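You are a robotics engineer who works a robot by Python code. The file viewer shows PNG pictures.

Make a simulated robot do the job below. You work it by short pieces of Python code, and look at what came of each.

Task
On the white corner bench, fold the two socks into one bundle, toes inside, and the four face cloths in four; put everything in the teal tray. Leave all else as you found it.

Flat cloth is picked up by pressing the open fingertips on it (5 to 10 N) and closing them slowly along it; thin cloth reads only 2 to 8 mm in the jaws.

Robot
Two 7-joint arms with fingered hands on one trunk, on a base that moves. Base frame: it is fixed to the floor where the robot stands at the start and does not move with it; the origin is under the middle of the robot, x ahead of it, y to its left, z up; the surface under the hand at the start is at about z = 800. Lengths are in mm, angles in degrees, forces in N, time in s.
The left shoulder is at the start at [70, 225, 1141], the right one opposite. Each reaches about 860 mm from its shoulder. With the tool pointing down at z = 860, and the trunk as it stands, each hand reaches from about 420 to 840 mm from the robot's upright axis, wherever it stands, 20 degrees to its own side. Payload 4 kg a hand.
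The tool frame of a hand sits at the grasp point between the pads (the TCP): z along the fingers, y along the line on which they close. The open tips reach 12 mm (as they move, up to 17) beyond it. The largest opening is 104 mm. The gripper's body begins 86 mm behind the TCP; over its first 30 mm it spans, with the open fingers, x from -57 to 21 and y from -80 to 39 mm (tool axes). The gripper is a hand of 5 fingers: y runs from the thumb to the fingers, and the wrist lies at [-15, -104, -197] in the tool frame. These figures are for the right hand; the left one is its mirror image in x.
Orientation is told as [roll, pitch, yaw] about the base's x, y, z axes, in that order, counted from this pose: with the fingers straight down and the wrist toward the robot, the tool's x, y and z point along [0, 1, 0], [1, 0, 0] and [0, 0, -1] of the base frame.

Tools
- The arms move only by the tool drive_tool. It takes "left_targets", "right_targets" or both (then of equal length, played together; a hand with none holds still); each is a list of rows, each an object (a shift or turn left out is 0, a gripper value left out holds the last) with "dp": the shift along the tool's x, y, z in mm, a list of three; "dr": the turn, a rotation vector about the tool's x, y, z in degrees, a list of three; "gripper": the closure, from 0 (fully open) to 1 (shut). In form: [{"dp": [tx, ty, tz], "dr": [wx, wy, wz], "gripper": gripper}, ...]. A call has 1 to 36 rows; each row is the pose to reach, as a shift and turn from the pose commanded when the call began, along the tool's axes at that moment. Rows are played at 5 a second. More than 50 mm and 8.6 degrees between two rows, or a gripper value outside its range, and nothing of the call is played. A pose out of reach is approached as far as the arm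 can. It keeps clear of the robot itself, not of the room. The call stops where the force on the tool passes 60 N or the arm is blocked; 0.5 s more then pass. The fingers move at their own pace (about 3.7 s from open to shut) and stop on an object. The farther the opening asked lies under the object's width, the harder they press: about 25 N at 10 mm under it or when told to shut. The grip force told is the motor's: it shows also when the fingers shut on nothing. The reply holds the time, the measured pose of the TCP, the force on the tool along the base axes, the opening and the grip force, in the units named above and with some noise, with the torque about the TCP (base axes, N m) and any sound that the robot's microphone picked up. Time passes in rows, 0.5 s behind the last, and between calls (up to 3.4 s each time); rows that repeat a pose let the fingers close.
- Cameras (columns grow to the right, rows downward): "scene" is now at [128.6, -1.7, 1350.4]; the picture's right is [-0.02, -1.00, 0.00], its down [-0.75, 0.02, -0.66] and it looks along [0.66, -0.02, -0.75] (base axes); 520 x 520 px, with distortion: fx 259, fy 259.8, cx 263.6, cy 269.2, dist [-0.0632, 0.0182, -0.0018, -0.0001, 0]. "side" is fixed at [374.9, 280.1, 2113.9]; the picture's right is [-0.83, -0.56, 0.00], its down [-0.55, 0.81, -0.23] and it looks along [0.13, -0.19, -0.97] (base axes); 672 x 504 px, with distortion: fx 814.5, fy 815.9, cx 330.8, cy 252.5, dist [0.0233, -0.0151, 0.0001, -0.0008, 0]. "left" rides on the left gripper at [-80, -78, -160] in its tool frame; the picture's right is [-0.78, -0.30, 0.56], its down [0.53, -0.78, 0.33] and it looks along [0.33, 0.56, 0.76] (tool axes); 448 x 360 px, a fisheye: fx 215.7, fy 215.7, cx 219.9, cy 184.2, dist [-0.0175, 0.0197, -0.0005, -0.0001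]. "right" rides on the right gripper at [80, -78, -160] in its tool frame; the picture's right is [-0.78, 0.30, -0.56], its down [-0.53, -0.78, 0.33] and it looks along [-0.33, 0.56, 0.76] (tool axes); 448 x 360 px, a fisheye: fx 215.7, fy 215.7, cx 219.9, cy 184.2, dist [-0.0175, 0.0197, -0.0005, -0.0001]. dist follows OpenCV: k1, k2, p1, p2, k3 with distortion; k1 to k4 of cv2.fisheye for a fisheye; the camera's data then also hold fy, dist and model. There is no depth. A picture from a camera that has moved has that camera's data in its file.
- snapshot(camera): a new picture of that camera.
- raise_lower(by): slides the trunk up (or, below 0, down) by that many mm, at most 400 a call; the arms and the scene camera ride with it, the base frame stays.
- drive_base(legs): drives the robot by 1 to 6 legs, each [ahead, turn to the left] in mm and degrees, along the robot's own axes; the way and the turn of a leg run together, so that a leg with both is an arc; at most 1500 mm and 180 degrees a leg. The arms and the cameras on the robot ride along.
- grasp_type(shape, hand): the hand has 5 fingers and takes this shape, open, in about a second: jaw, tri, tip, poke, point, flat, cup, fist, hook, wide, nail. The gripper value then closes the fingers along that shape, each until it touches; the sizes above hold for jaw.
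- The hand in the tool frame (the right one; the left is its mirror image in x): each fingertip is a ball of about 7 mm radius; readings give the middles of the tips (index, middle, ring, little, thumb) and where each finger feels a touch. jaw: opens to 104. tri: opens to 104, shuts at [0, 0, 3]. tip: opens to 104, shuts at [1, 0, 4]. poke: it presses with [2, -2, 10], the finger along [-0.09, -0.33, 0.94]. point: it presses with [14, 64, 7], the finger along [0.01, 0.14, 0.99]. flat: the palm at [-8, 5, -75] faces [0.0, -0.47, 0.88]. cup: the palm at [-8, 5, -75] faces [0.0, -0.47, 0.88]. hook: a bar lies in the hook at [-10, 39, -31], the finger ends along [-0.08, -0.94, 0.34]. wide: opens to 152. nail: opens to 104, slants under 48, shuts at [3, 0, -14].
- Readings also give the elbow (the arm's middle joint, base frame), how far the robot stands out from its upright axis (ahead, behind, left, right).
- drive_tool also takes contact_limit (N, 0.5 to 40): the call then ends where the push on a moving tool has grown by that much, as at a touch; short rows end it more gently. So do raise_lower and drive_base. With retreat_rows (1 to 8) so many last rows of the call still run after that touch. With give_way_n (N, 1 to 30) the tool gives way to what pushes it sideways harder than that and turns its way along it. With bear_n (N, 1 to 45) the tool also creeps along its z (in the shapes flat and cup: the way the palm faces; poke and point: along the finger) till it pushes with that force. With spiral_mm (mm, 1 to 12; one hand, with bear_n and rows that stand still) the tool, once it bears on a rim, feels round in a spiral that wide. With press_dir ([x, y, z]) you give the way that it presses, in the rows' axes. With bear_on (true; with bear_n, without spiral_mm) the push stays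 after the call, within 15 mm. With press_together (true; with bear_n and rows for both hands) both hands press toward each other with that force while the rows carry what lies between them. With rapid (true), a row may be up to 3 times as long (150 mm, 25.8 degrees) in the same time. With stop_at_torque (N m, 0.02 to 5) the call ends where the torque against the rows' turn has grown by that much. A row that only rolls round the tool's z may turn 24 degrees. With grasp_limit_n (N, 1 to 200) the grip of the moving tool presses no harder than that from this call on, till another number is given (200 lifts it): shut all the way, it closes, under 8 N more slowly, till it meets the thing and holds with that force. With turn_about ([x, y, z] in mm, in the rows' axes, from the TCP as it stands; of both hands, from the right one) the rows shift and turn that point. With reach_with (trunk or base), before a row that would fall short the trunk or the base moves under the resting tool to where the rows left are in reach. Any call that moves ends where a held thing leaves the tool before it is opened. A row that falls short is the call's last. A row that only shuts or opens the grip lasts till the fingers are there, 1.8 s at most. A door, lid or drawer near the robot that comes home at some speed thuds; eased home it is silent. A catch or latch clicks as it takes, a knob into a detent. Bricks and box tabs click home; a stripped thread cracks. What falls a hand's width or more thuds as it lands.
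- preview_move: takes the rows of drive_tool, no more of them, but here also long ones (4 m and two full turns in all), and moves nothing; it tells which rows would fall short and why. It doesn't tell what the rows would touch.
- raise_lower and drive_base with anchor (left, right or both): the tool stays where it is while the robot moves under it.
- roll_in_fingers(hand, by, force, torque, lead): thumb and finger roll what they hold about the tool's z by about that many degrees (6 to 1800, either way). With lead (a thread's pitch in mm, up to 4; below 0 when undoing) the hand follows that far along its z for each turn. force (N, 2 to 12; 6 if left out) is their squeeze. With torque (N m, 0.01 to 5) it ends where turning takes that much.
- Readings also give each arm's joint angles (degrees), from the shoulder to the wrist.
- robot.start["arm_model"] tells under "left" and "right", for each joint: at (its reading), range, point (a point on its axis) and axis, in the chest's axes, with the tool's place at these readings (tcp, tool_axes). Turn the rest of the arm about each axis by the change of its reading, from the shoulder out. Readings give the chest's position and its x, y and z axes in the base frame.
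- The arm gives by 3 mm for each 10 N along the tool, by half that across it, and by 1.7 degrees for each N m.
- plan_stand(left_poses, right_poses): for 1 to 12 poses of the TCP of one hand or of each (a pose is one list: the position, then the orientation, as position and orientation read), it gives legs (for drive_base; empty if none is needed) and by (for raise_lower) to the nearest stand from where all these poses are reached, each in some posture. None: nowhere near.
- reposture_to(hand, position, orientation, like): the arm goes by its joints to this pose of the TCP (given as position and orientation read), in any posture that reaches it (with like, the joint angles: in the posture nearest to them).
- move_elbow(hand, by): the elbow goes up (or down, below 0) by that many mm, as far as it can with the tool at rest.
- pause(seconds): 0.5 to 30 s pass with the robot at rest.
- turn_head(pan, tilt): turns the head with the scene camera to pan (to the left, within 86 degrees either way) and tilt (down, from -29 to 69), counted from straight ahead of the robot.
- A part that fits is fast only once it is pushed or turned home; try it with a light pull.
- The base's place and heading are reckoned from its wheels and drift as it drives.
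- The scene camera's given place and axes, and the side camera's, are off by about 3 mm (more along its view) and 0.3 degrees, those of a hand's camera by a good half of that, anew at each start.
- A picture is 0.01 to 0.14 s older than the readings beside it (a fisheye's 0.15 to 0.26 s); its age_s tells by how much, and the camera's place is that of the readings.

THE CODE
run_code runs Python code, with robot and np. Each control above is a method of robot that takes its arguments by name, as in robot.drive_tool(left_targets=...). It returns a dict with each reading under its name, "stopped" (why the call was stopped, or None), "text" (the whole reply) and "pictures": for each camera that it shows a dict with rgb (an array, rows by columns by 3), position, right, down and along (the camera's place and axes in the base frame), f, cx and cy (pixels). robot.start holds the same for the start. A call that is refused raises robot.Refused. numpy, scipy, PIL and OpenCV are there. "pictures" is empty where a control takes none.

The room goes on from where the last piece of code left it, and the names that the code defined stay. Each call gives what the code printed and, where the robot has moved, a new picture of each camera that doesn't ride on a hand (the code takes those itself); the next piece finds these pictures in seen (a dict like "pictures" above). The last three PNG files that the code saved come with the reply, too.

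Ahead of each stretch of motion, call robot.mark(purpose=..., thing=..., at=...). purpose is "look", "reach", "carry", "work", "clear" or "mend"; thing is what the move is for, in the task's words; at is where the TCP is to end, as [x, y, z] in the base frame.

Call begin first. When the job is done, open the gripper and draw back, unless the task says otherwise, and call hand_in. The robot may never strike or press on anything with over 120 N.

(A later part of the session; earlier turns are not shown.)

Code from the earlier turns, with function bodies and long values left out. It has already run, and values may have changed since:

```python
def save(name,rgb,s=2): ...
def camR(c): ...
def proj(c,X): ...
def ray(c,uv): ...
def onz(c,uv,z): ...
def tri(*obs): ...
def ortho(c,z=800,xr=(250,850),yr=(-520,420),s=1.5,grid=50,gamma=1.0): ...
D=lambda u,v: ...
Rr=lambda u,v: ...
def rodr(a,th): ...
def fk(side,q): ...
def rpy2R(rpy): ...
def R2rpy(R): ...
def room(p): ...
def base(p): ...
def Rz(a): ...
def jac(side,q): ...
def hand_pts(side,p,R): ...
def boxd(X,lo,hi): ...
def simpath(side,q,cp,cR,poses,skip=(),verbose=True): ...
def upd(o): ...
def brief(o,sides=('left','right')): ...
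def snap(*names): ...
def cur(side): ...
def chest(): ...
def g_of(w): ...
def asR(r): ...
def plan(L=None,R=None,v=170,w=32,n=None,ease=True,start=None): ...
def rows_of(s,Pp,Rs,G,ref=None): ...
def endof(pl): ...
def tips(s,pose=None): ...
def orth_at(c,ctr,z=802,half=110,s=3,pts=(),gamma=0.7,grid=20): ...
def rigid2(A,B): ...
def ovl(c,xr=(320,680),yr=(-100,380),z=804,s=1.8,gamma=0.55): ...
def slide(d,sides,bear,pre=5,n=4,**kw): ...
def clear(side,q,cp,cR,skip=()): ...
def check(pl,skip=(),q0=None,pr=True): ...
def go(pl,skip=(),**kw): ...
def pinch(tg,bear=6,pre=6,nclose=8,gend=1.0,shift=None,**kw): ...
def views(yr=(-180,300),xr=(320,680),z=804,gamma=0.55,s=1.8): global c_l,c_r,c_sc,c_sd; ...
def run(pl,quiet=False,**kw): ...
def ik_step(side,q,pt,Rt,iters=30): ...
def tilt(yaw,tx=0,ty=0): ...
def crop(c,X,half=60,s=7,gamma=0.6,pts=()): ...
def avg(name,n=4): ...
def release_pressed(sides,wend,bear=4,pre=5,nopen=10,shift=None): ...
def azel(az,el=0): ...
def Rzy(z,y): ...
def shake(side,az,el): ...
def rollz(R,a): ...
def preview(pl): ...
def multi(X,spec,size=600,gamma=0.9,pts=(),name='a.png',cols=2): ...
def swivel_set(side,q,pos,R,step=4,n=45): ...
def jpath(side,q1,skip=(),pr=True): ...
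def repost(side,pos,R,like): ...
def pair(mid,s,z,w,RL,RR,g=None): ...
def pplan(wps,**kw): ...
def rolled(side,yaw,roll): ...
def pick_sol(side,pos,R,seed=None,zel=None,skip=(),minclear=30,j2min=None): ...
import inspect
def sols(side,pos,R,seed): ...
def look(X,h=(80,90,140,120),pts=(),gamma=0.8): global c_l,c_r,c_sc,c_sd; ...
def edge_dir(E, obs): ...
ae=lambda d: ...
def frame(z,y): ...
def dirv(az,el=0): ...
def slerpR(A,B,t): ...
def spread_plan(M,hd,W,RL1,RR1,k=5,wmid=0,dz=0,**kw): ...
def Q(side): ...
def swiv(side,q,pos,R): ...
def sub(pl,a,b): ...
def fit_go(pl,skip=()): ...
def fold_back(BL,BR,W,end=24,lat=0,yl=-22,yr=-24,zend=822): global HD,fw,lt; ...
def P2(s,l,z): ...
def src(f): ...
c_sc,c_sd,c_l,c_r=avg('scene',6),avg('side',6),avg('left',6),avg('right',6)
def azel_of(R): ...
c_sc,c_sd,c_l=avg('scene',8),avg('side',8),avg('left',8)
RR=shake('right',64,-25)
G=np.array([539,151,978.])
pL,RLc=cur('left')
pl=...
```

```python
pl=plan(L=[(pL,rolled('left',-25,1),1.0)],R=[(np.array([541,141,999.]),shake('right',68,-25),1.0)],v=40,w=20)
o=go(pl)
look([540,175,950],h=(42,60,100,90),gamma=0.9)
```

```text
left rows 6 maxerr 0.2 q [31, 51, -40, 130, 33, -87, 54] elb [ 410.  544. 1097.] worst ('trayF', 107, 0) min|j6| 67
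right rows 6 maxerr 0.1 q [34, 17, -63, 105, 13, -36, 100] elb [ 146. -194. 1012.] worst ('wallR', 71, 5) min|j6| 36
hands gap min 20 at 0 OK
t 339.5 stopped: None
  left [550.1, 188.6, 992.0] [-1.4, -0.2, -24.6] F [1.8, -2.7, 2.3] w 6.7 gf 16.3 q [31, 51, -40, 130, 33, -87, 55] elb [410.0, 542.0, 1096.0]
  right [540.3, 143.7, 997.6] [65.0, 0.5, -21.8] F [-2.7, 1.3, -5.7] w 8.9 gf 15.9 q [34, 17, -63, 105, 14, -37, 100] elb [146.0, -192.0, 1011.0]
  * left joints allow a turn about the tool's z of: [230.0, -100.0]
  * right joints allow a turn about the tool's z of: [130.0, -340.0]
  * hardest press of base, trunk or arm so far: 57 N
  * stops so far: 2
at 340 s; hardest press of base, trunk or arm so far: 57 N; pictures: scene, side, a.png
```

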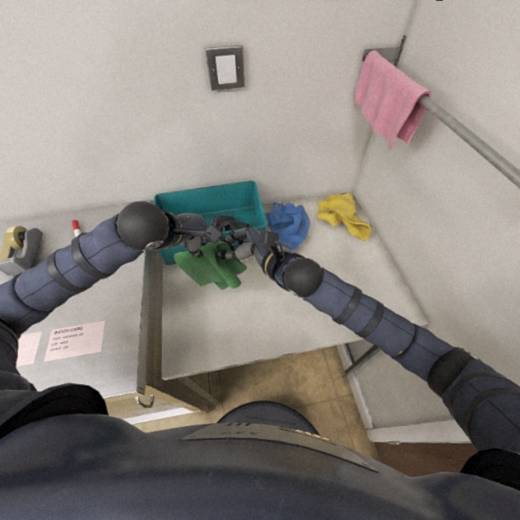

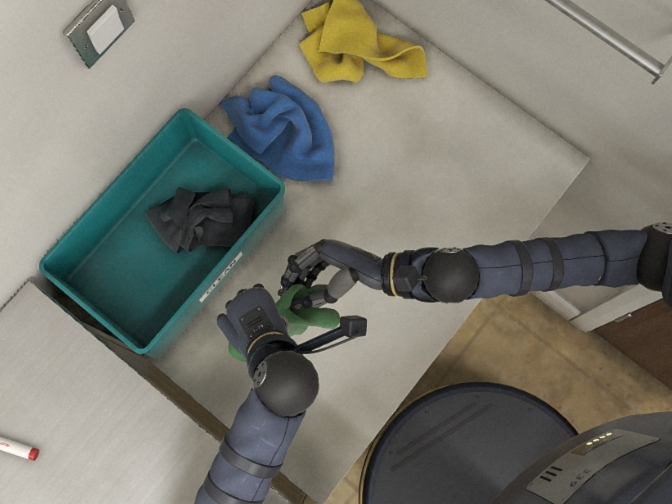

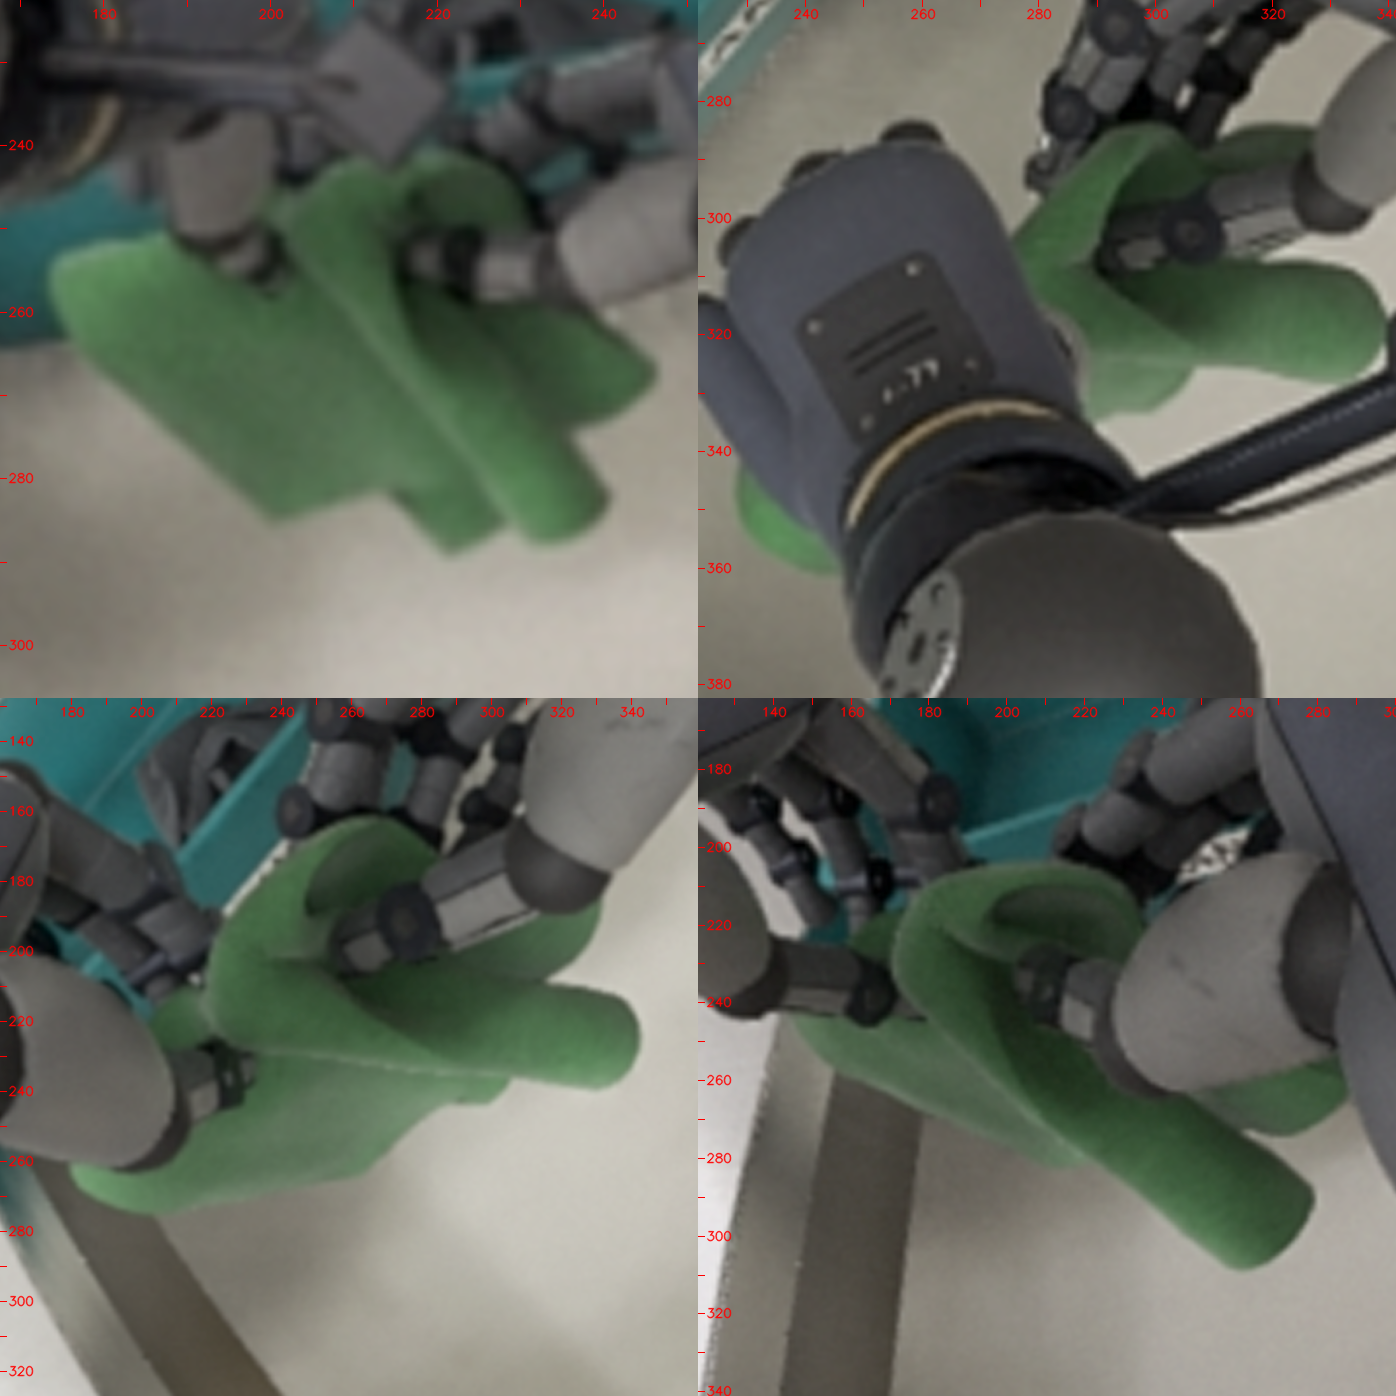

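```python
pL,RLc=cur('left'); pR,RRc=cur('right')
robot.mark(purpose="mend",thing="green face cloth",at=[515,45,940])
o=go(plan(R=[(pR+[0,3,-3],RRc,g_of(42))],n=6,ease=False))
pl=plan(L=[(pL+[0,0,5],RLc,1.0),(pL+[0,0,45],rolled('left',-25,8),1.0)],R=[(pR+[-18,-52,0],RRc,g_of(42)),(np.array([520,35,950.]),shake('right',72,-12),g_of(34))],v=110,w=25)
o=go(pl)
```

```text
right rows 6 maxerr 0.0 q [33, 16, -63, 104, 13, -37, 100] elb [ 146. -189. 1009.] worst ('wallR', 73, 0) min|j6| 37
hands gap min 18 at 5 OK
t 343.5 stopped: None
  right [541.4, 144.0, 996.7] [64.9, 0.2, -22.2] F [0.7, -2.9, -1.3] w 40.0 gf 0.1 q [33, 17, -63, 105, 13, -37, 100] elb [145.0, -189.0, 1009.0]
  * right joints allow a turn about the tool's z of: [120.0, -340.0]
  * hardest press of base, trunk or arm so far: 57 N
  * stops so far: 2
left rows 8 maxerr 0.1 q [33, 54, -33, 132, 44, -86, 55] elb [ 415.  553. 1113.] worst ('counter', 112, 0) min|j6| 86
right rows 8 maxerr 0.1 q [38, 35, -73, 94, 33, 3, 97] elb [ 102. -274. 1054.] worst ('wallR', -13, 7) min|j6| 2
hands gap min 31 at 0 NOT OK
Traceback (most recent call last):
  File "code145", line 6, in <module>
    o=go(pl)
  File "code19", line 37, in go
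    if not r['ok']: raise RuntimeError('clearance check failed; nothing moved')
                    ^^^^^^^^^^^^^^^^^^^^^^^^^^^^^^^^^^^^^^^^^^^^^^^^^^^^^^^^^^^
RuntimeError: clearance check failed; nothing moved
at 344 s; hardest press of base, trunk or arm so far: 57 N; pictures: scene, side
```

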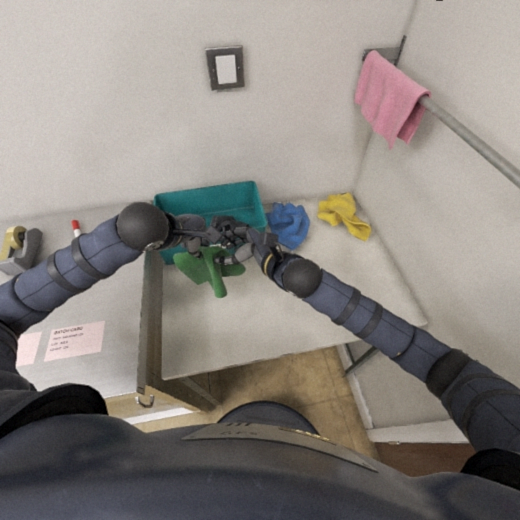

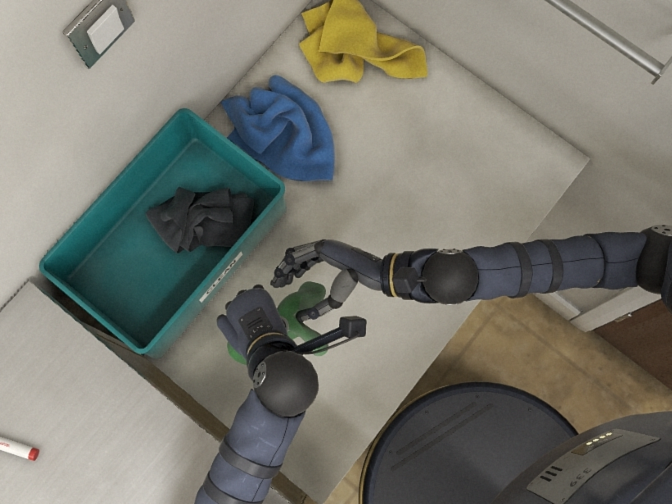

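```python
look([535,150,970],h=(45,60,100,90),gamma=0.8)
```

```text
at 345 s; hardest press of base, trunk or arm so far: 57 N; pictures: a.png
```

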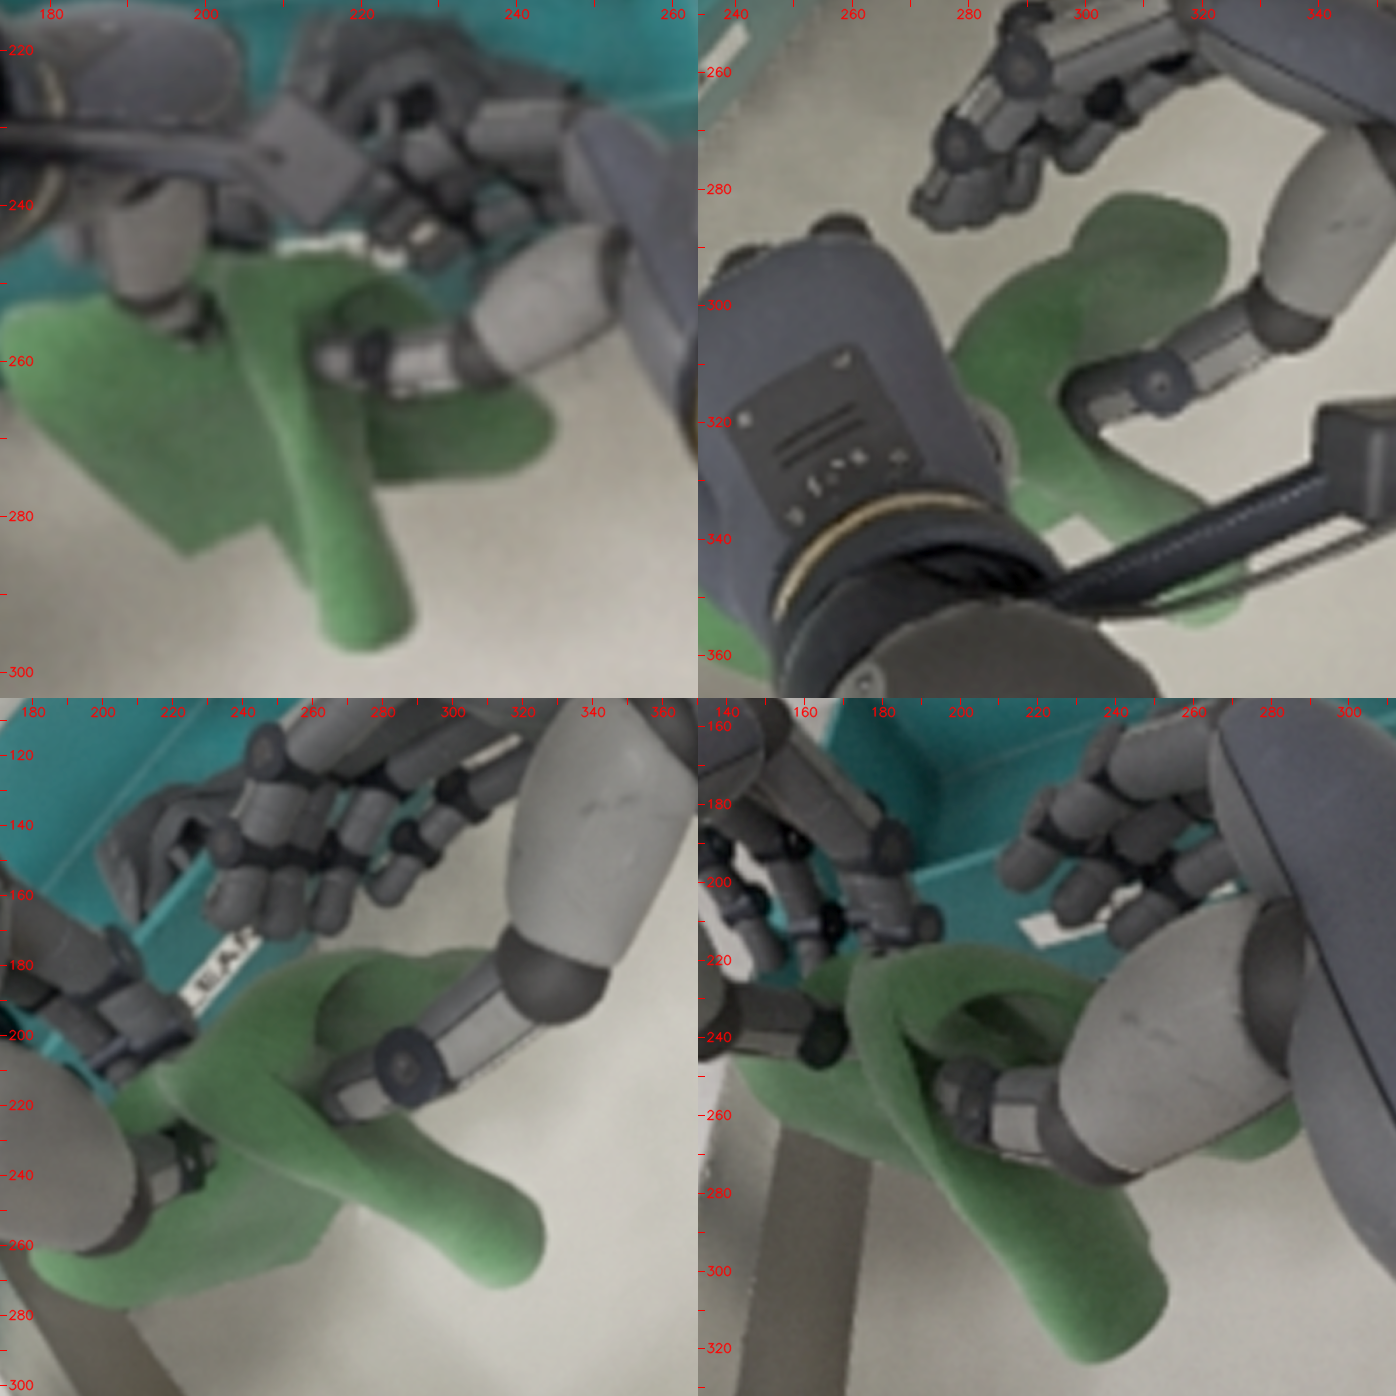

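```python
o=robot.move_elbow(hand='right',by=-45); upd(o); brief(o,('right',))
pL,RLc=cur('left'); pR,RRc=cur('right')
pl=plan(L=[(pL+[0,0,5],RLc,1.0),(pL+[0,15,50],rolled('left',-25,8),1.0)],R=[(pR+[-14,-50,4],RRc,g_of(42)),(np.array([527,48,965.]),shake('right',72,-22),g_of(44))],v=110,w=25)
o=go(pl)
```

```text
t 345.7 stopped: None
  right [541.2, 144.6, 996.5] [64.9, 0.2, -22.2] F [-0.3, -3.1, -2.0] w 40.0 gf 0.0 q [20, 8, -47, 105, 21, -42, 75] elb [112.0, -121.0, 969.0]
  * hardest press of base, trunk or arm so far: 57 N
  * stops so far: 2
left rows 7 maxerr 0.2 q [31, 58, -31, 133, 47, -84, 55] elb [ 407.  571. 1125.] worst ('counter', 112, 0) min|j6| 84
right rows 7 maxerr 0.1 q [26, 27, -51, 100, 52, -24, 61] elb [  87. -227. 1009.] worst ('wallR', 33, 6) min|j6| 24
hands gap min 31 at 0 OK
t 347.7 stopped: None
  left [549.4, 204.7, 1040.0] [-8.0, -0.2, -25.2] F [0.5, 0.7, -1.7] w 6.3 gf 16.0 q [31, 58, -31, 133, 46, -84, 54] elb [406.0, 571.0, 1124.0]
  right [527.7, 48.1, 964.5] [67.9, -0.2, -18.1] F [0.4, -2.2, 1.0] w 41.8 gf 0.1 q [26, 26, -51, 100, 52, -24, 60] elb [86.0, -224.0, 1007.0]
  * left joints allow a turn about the tool's z of: [230.0, -100.0]
  * right joints allow a turn about the tool's z of: [160.0, -10.0]
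  * hardest press of base, trunk or arm so far: 57 N
  * stops so far: 2
at 348 s; hardest press of base, trunk or arm so far: 57 N; pictures: scene, side
```

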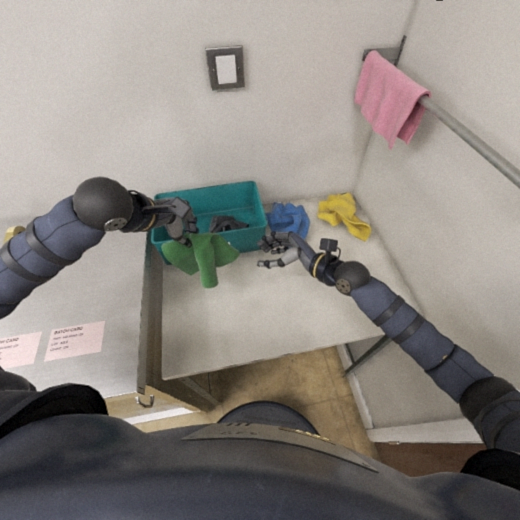

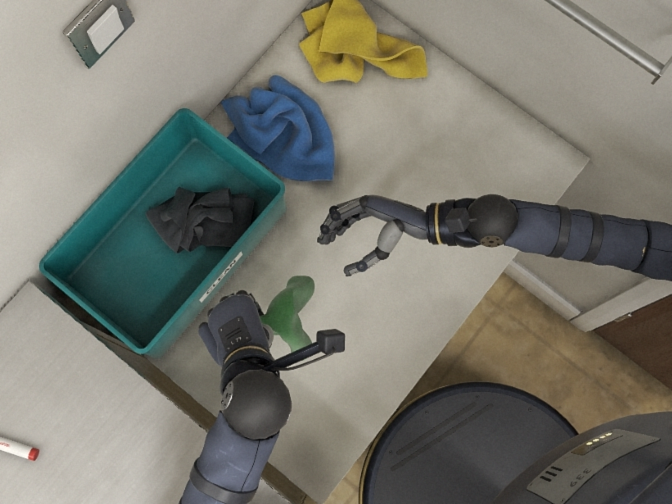

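```python
look([535,160,975],h=(45,60,100,90),gamma=0.8)
```

```text
at 348 s; hardest press of base, trunk or arm so far: 57 N; pictures: a.png
```

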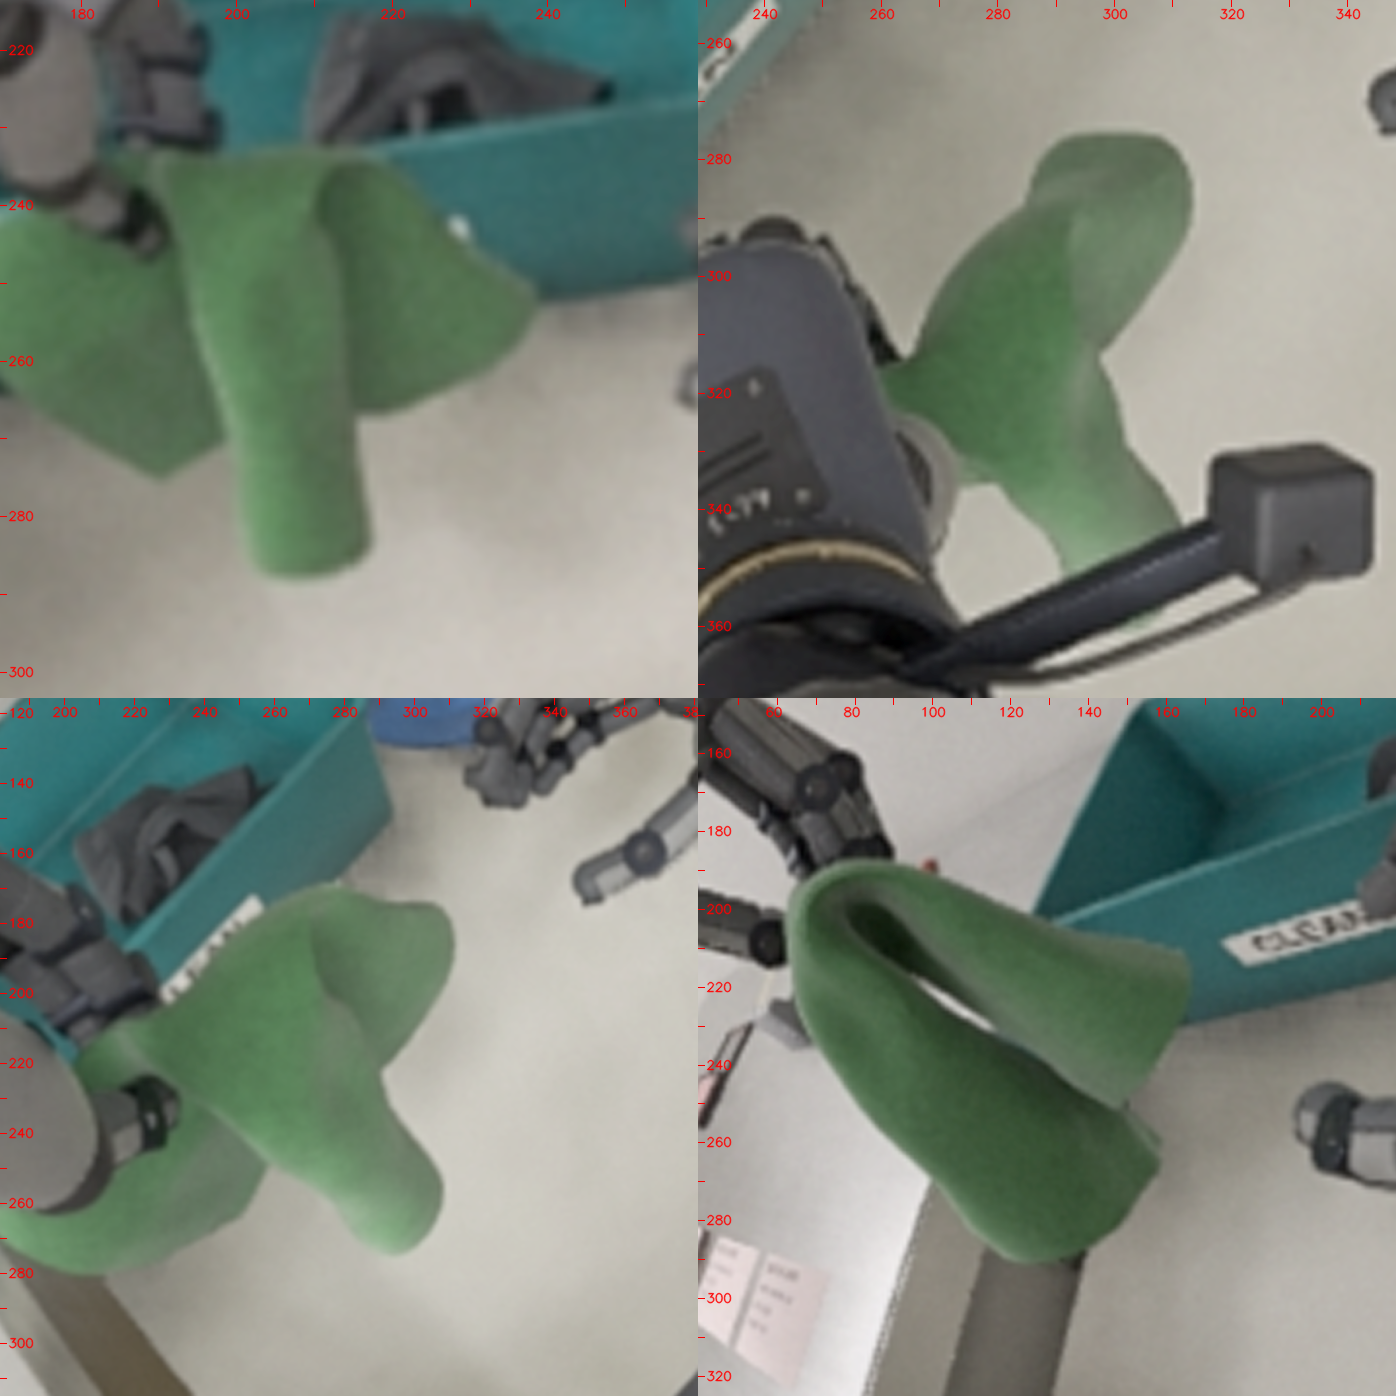

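```python
f_=dirv(-25); S0=np.array([462,222,0.])
def Pz(S,f,s,z): return S+f*s+np.array([0,0,z])
RLd=rolled('left',-25,2)
Lw=[(Pz(S0,f_,s,z),RLd,1.0) for s,z in [(10,985),(-5,942),(22,916),(58,892),(95,864),(125,842),(138,834)]]
robot.mark(purpose="work",thing="green face cloth",at=Lw[-1][0].round().tolist())
o=go(plan(L=Lw,v=110))
look([530,190,820],h=(45,70,110,0),gamma=0.7)
```

```text
left rows 17 maxerr 7.5 q [22, 42, -47, 106, 18, -64, 51] elb [ 378.  512. 1041.] worst ('trayF', 29, 16) min|j6| 64
hands gap min 55 at 16 NOT OK
Traceback (most recent call last):
  File "code149", line 7, in <module>
    o=go(plan(L=Lw,v=110))
  File "code19", line 37, in go
    if not r['ok']: raise RuntimeError('clearance check failed; nothing moved')
                    ^^^^^^^^^^^^^^^^^^^^^^^^^^^^^^^^^^^^^^^^^^^^^^^^^^^^^^^^^^^
RuntimeError: clearance check failed; nothing moved
at 348 s; hardest press of base, trunk or arm so far: 57 N; pictures: none, as the robot has not moved
```

```python
f_=dirv(-50); S0=np.array([495,215,0.])
RLd=rolled('left',-50,2)
Lw=[(Pz(S0,f_,s,z),RLd,1.0) for s,z in [(15,990),(-5,942),(22,916),(58,892),(95,864),(125,842),(138,834)]]
pR,RRc=cur('right')
Rw=[(pR+(np.array([490,-75,985.])-pR)*t,slerpR(RRc,shake('right',45,-35),t),g_of(40)) for t in (0.35,0.6,0.75,0.87,0.95,0.99,1)]
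pl=plan(L=Lw,R=Rw,v=110)
r=check(pl)
if r['ok']:
    robot.mark(purpose="work",thing="green face cloth",at=Lw[-1][0].round().tolist())
    o=go(pl)
    look([545,155,820],h=(45,70,110,90),gamma=0.7)
```

```text
left rows 17 maxerr 0.2 q [28, 37, -48, 98, 35, -55, 20] elb [ 396.  482. 1039.] worst ('trayF', 18, 16) min|j6| 55
right rows 17 maxerr 0.2 q [9, 25, -28, 121, 14, -52, 83] elb [  13. -191.  978.] worst ('wallR', 37, 0) min|j6| 25
hands gap min 148 at 2 OK
left rows 17 maxerr 0.2 q [28, 37, -48, 98, 35, -55, 20] elb [ 396.  482. 1039.] worst ('trayF', 18, 16) min|j6| 55
right rows 17 maxerr 0.2 q [9, 25, -28, 121, 14, -52, 83] elb [  13. -191.  978.] worst ('wallR', 37, 0) min|j6| 25
hands gap min 148 at 2 OK
t 352.0 stopped: None
  left [583.6, 110.3, 833.8] [-1.9, 0.2, -50.1] F [-0.1, 0.4, 0.2] w 6.3 gf 15.6 q [28, 37, -48, 98, 35, -56, 20] elb [395.0, 482.0, 1039.0]
  right [490.1, -75.1, 984.1] [54.9, 0.4, -44.5] F [0.1, -2.6, -0.7] w 40.3 gf 0.0 q [9, 26, -28, 121, 15, -52, 83] elb [14.0, -195.0, 980.0]
  * left joints allow a turn about the tool's z of: [180.0, -120.0]
  * right joints allow a turn about the tool's z of: [110.0, -330.0]
  * hardest press of base, trunk or arm so far: 57 N
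  * stops so far: 2
at 352 s; hardest press of base, trunk or arm so far: 57 N; pictures: scene, side, a.png
```

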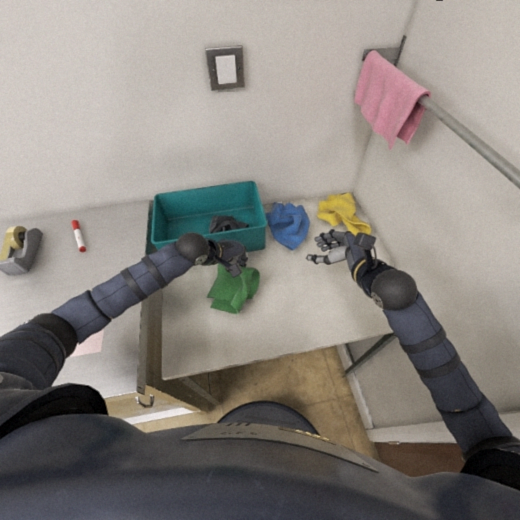

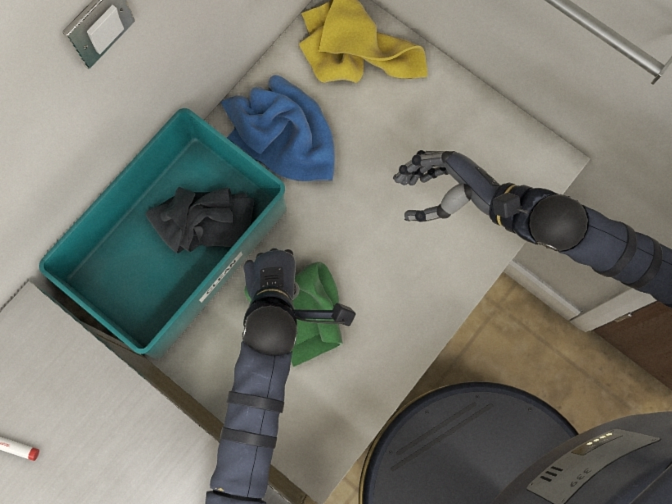

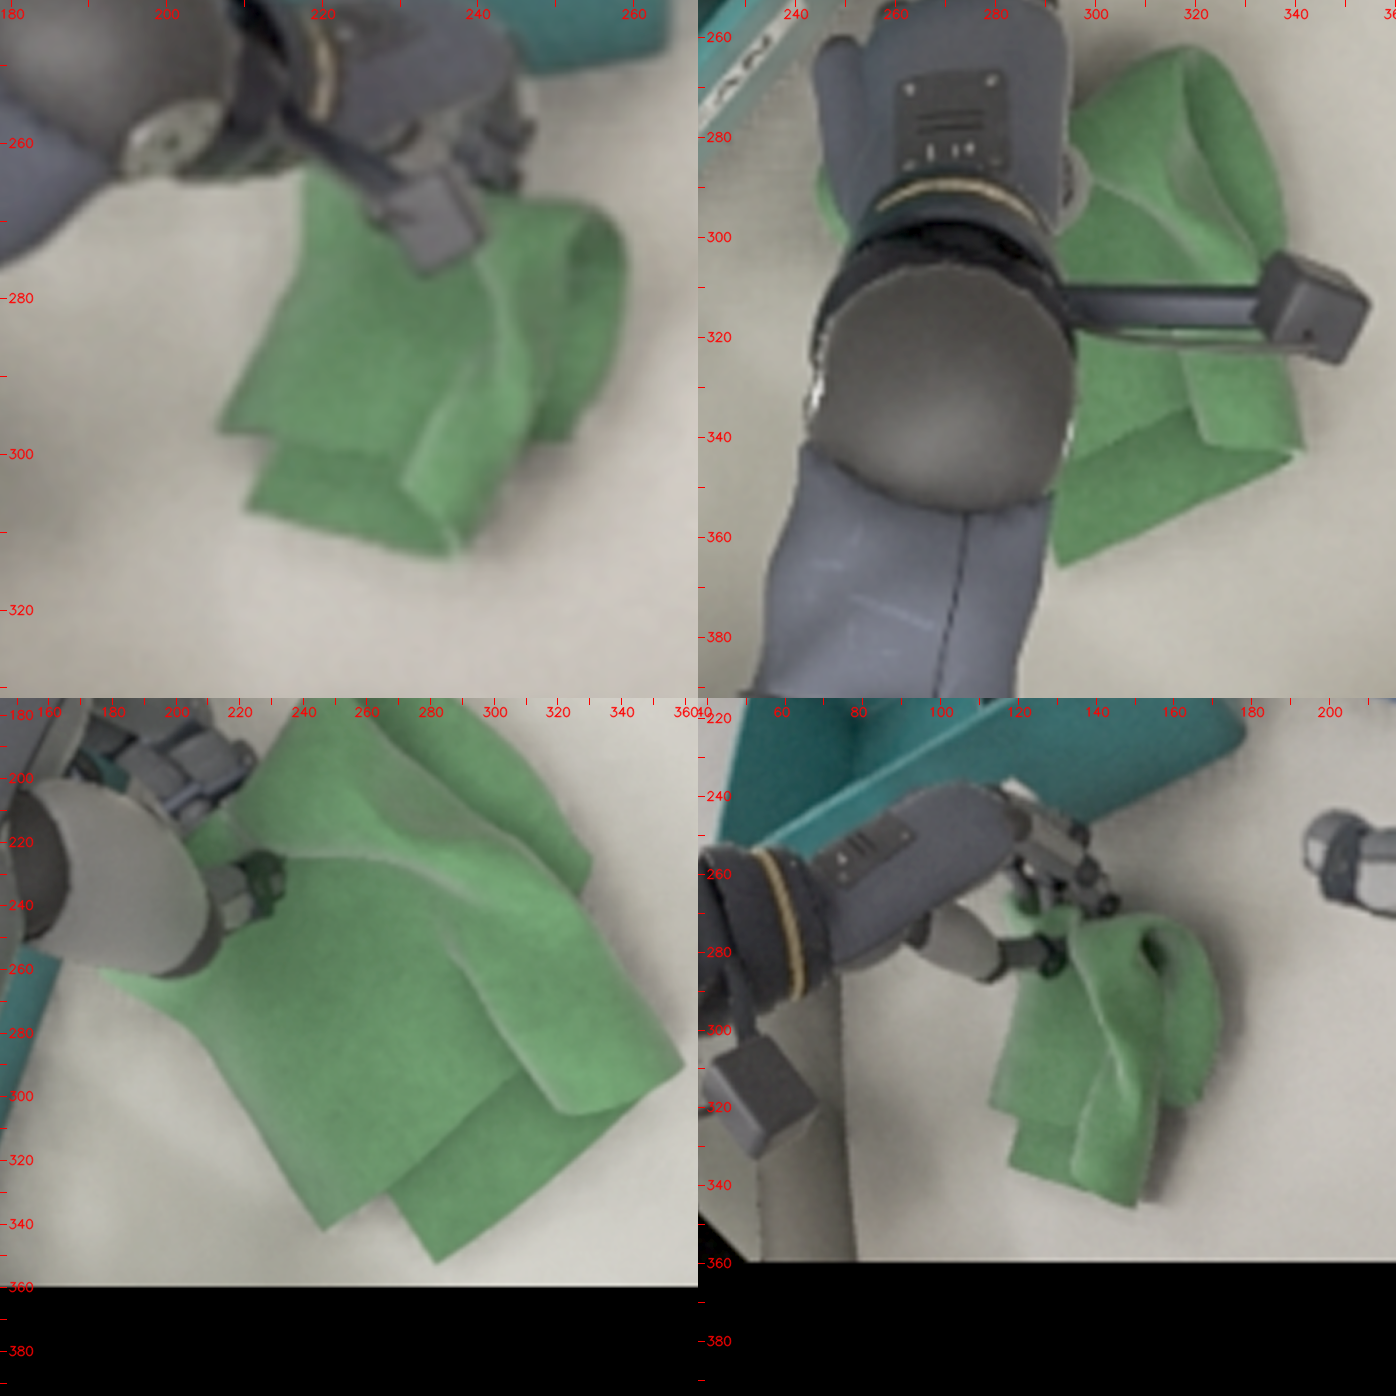

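```python
for nm,obs in [('C2',((c_sc,(210.5,307.3)),(c_l,(281,352)),(c_r,(117.5,335)),(c_sd,(292.5,366)))),('C1',((c_sc,(206.5,297.3)),(c_l,(246,342)),(c_r,(113,319)))),('K',((c_sc,(237,313)),(c_l,(358,290)),(c_sd,(341,343)))),('e1',((c_l,(307,292)),(c_sd,(319,334)))),('p',((c_l,(321,304)),(c_sd,(322,341))))]:
    print(nm,tri(*obs))
im=orth_at
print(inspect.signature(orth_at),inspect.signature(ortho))
views(yr=(20,260),xr=(420,660),s=3.2,gamma=0.7,z=806)
```

```text
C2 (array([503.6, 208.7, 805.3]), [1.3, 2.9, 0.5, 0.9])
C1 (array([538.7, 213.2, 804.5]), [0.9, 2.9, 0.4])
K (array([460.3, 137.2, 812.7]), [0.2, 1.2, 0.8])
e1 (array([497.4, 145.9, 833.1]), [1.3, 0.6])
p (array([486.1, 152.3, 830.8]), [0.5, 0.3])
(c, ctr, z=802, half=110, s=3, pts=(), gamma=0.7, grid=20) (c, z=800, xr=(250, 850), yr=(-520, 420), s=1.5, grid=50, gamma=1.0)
at 352 s; hardest press of base, trunk or arm so far: 57 N; pictures: hands.png, o1.png
```

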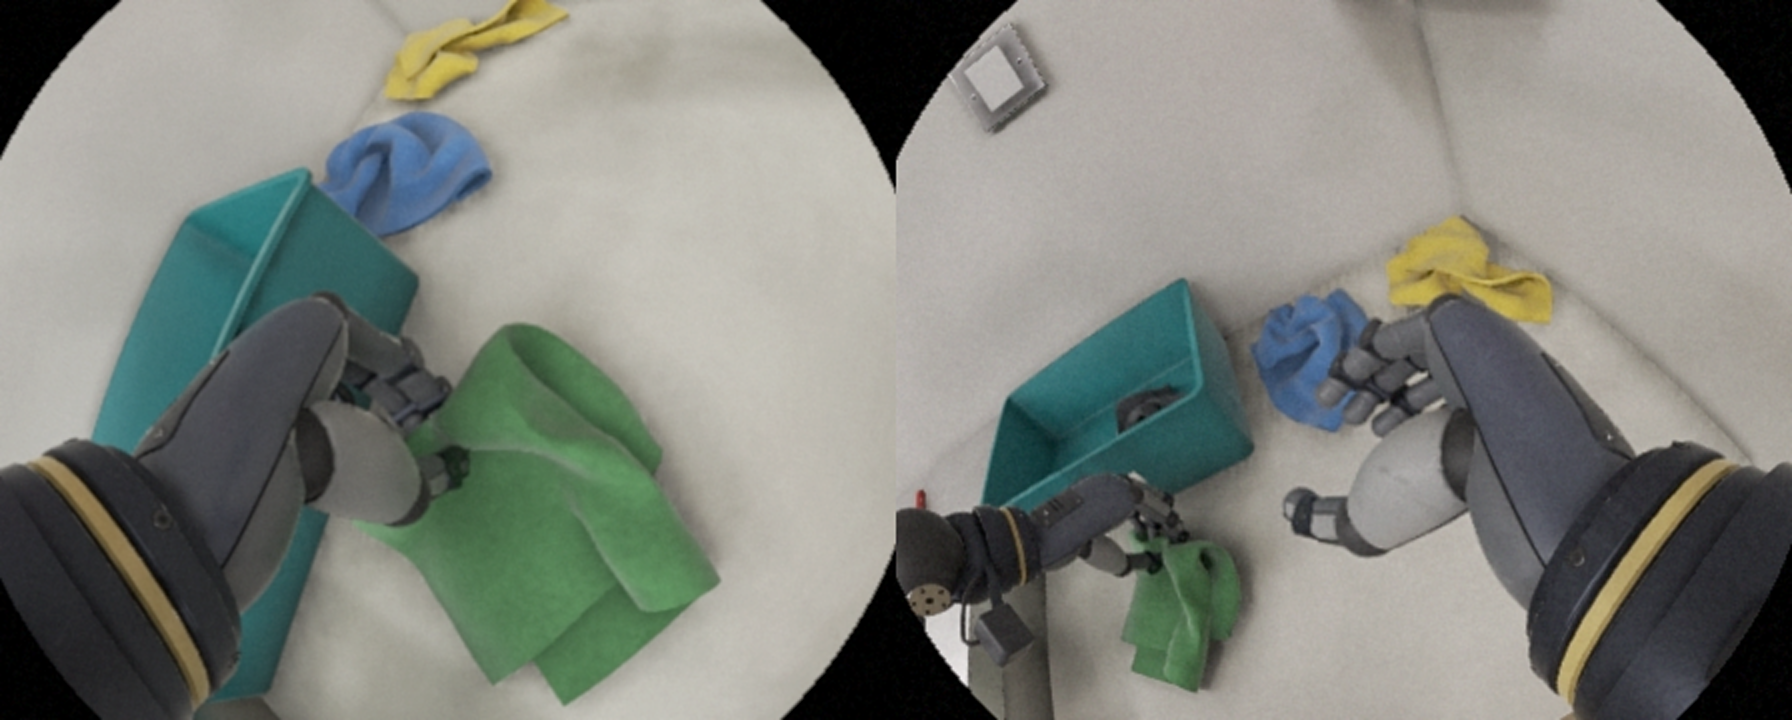

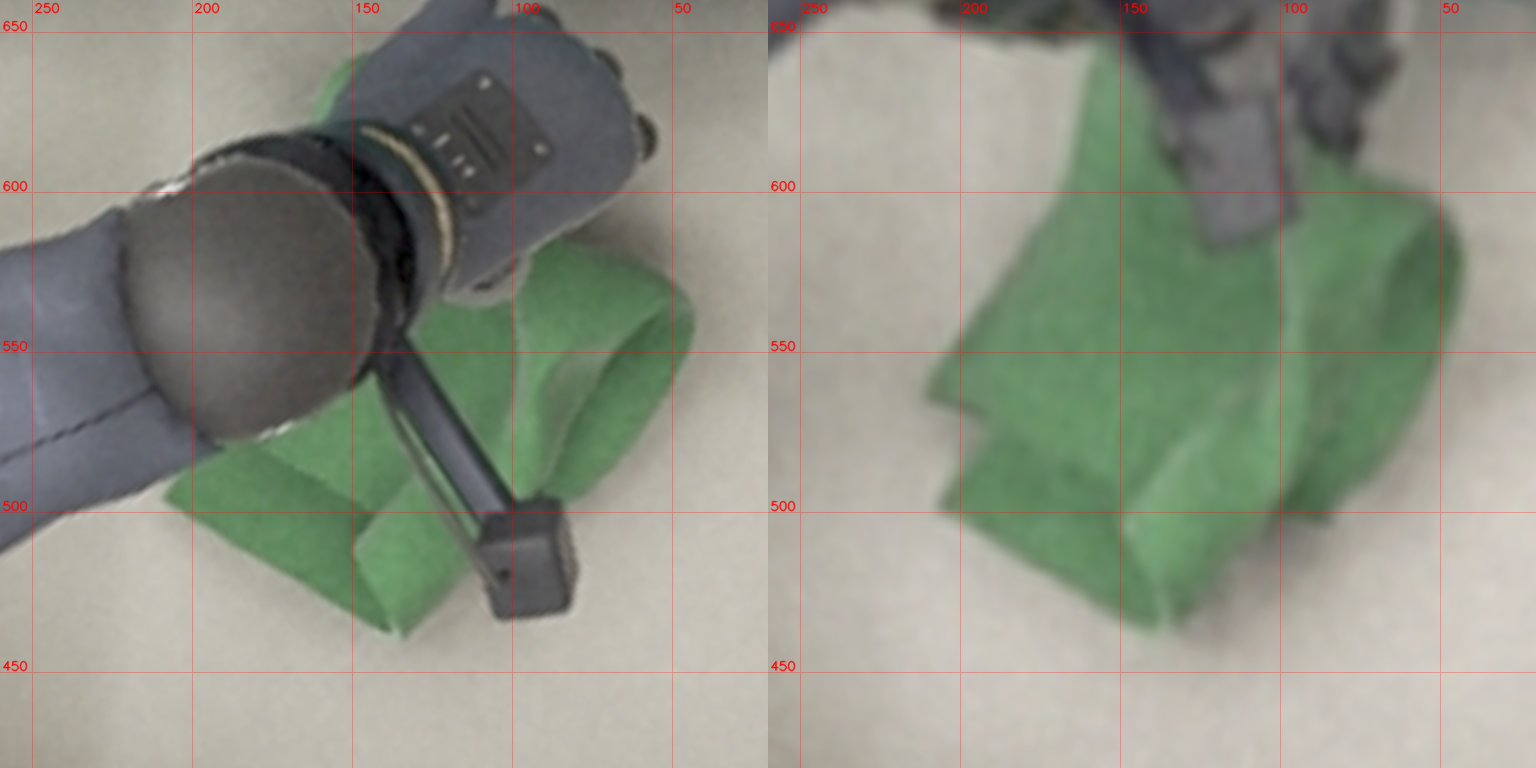

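```python
pL,RLc=cur('left')
robot.mark(purpose="mend",thing="green face cloth",at=[498,178,820])
o=go(plan(L=[(pL+dirv(-50)*6+[0,0,4],RLc,g_of(36))],n=6,ease=False))
e_=dirv(-121.4); in_=dirv(-31.4); C2=np.array([504,209,0.])
RLp=rolled('left',-121,-5)
Tp=C2+e_*30+in_*12
pl=plan(L=[(pL+dirv(-50)*6+[0,0,45],RLc,g_of(36)),(np.array([535,165,890.]),rolled('left',-95,-2),g_of(32)),(Tp+[0,0,850],RLp,g_of(28))],v=120,w=32)
o=go(pl)
views(yr=(20,260),xr=(420,660),s=3.2,gamma=0.7,z=806)
```

```text
left rows 6 maxerr 0.0 q [28, 36, -48, 98, 35, -56, 19] elb [ 399.  477. 1039.] worst ('trayF', 14, 5) min|j6| 56
hands gap min 146 at 5 OK
t 353.6 stopped: None
  left [587.4, 105.6, 836.9] [-1.9, 0.2, -50.0] F [0.2, 0.6, -0.8] w 35.5 gf 0.0 q [28, 36, -48, 98, 35, -56, 20] elb [398.0, 477.0, 1039.0]
  * left joints allow a turn about the tool's z of: [170.0, -120.0]
  * hardest press of base, trunk or arm so far: 57 N
  * stops so far: 2
left rows 15 maxerr 0.1 q [32, 51, -55, 102, 87, -60, -67] elb [ 410.  541. 1095.] worst ('trayF', 14, 0) min|j6| 55
hands gap min 147 at 0 OK
t 357.0 stopped: None
  left [498.4, 177.2, 850.4] [5.3, -0.1, -121.2] F [1.1, 1.3, 0.4] w 29.6 gf 0.1 q [31, 51, -54, 102, 86, -61, -67] elb [408.0, 541.0, 1092.0]
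  * left joints allow a turn about the tool's z of: [180.0, -180.0]
  * hardest press of base, trunk or arm so far: 57 N
  * stops so far: 2
at 357 s; hardest press of base, trunk or arm so far: 57 N; pictures: scene, side, hands.png, o1.png
```

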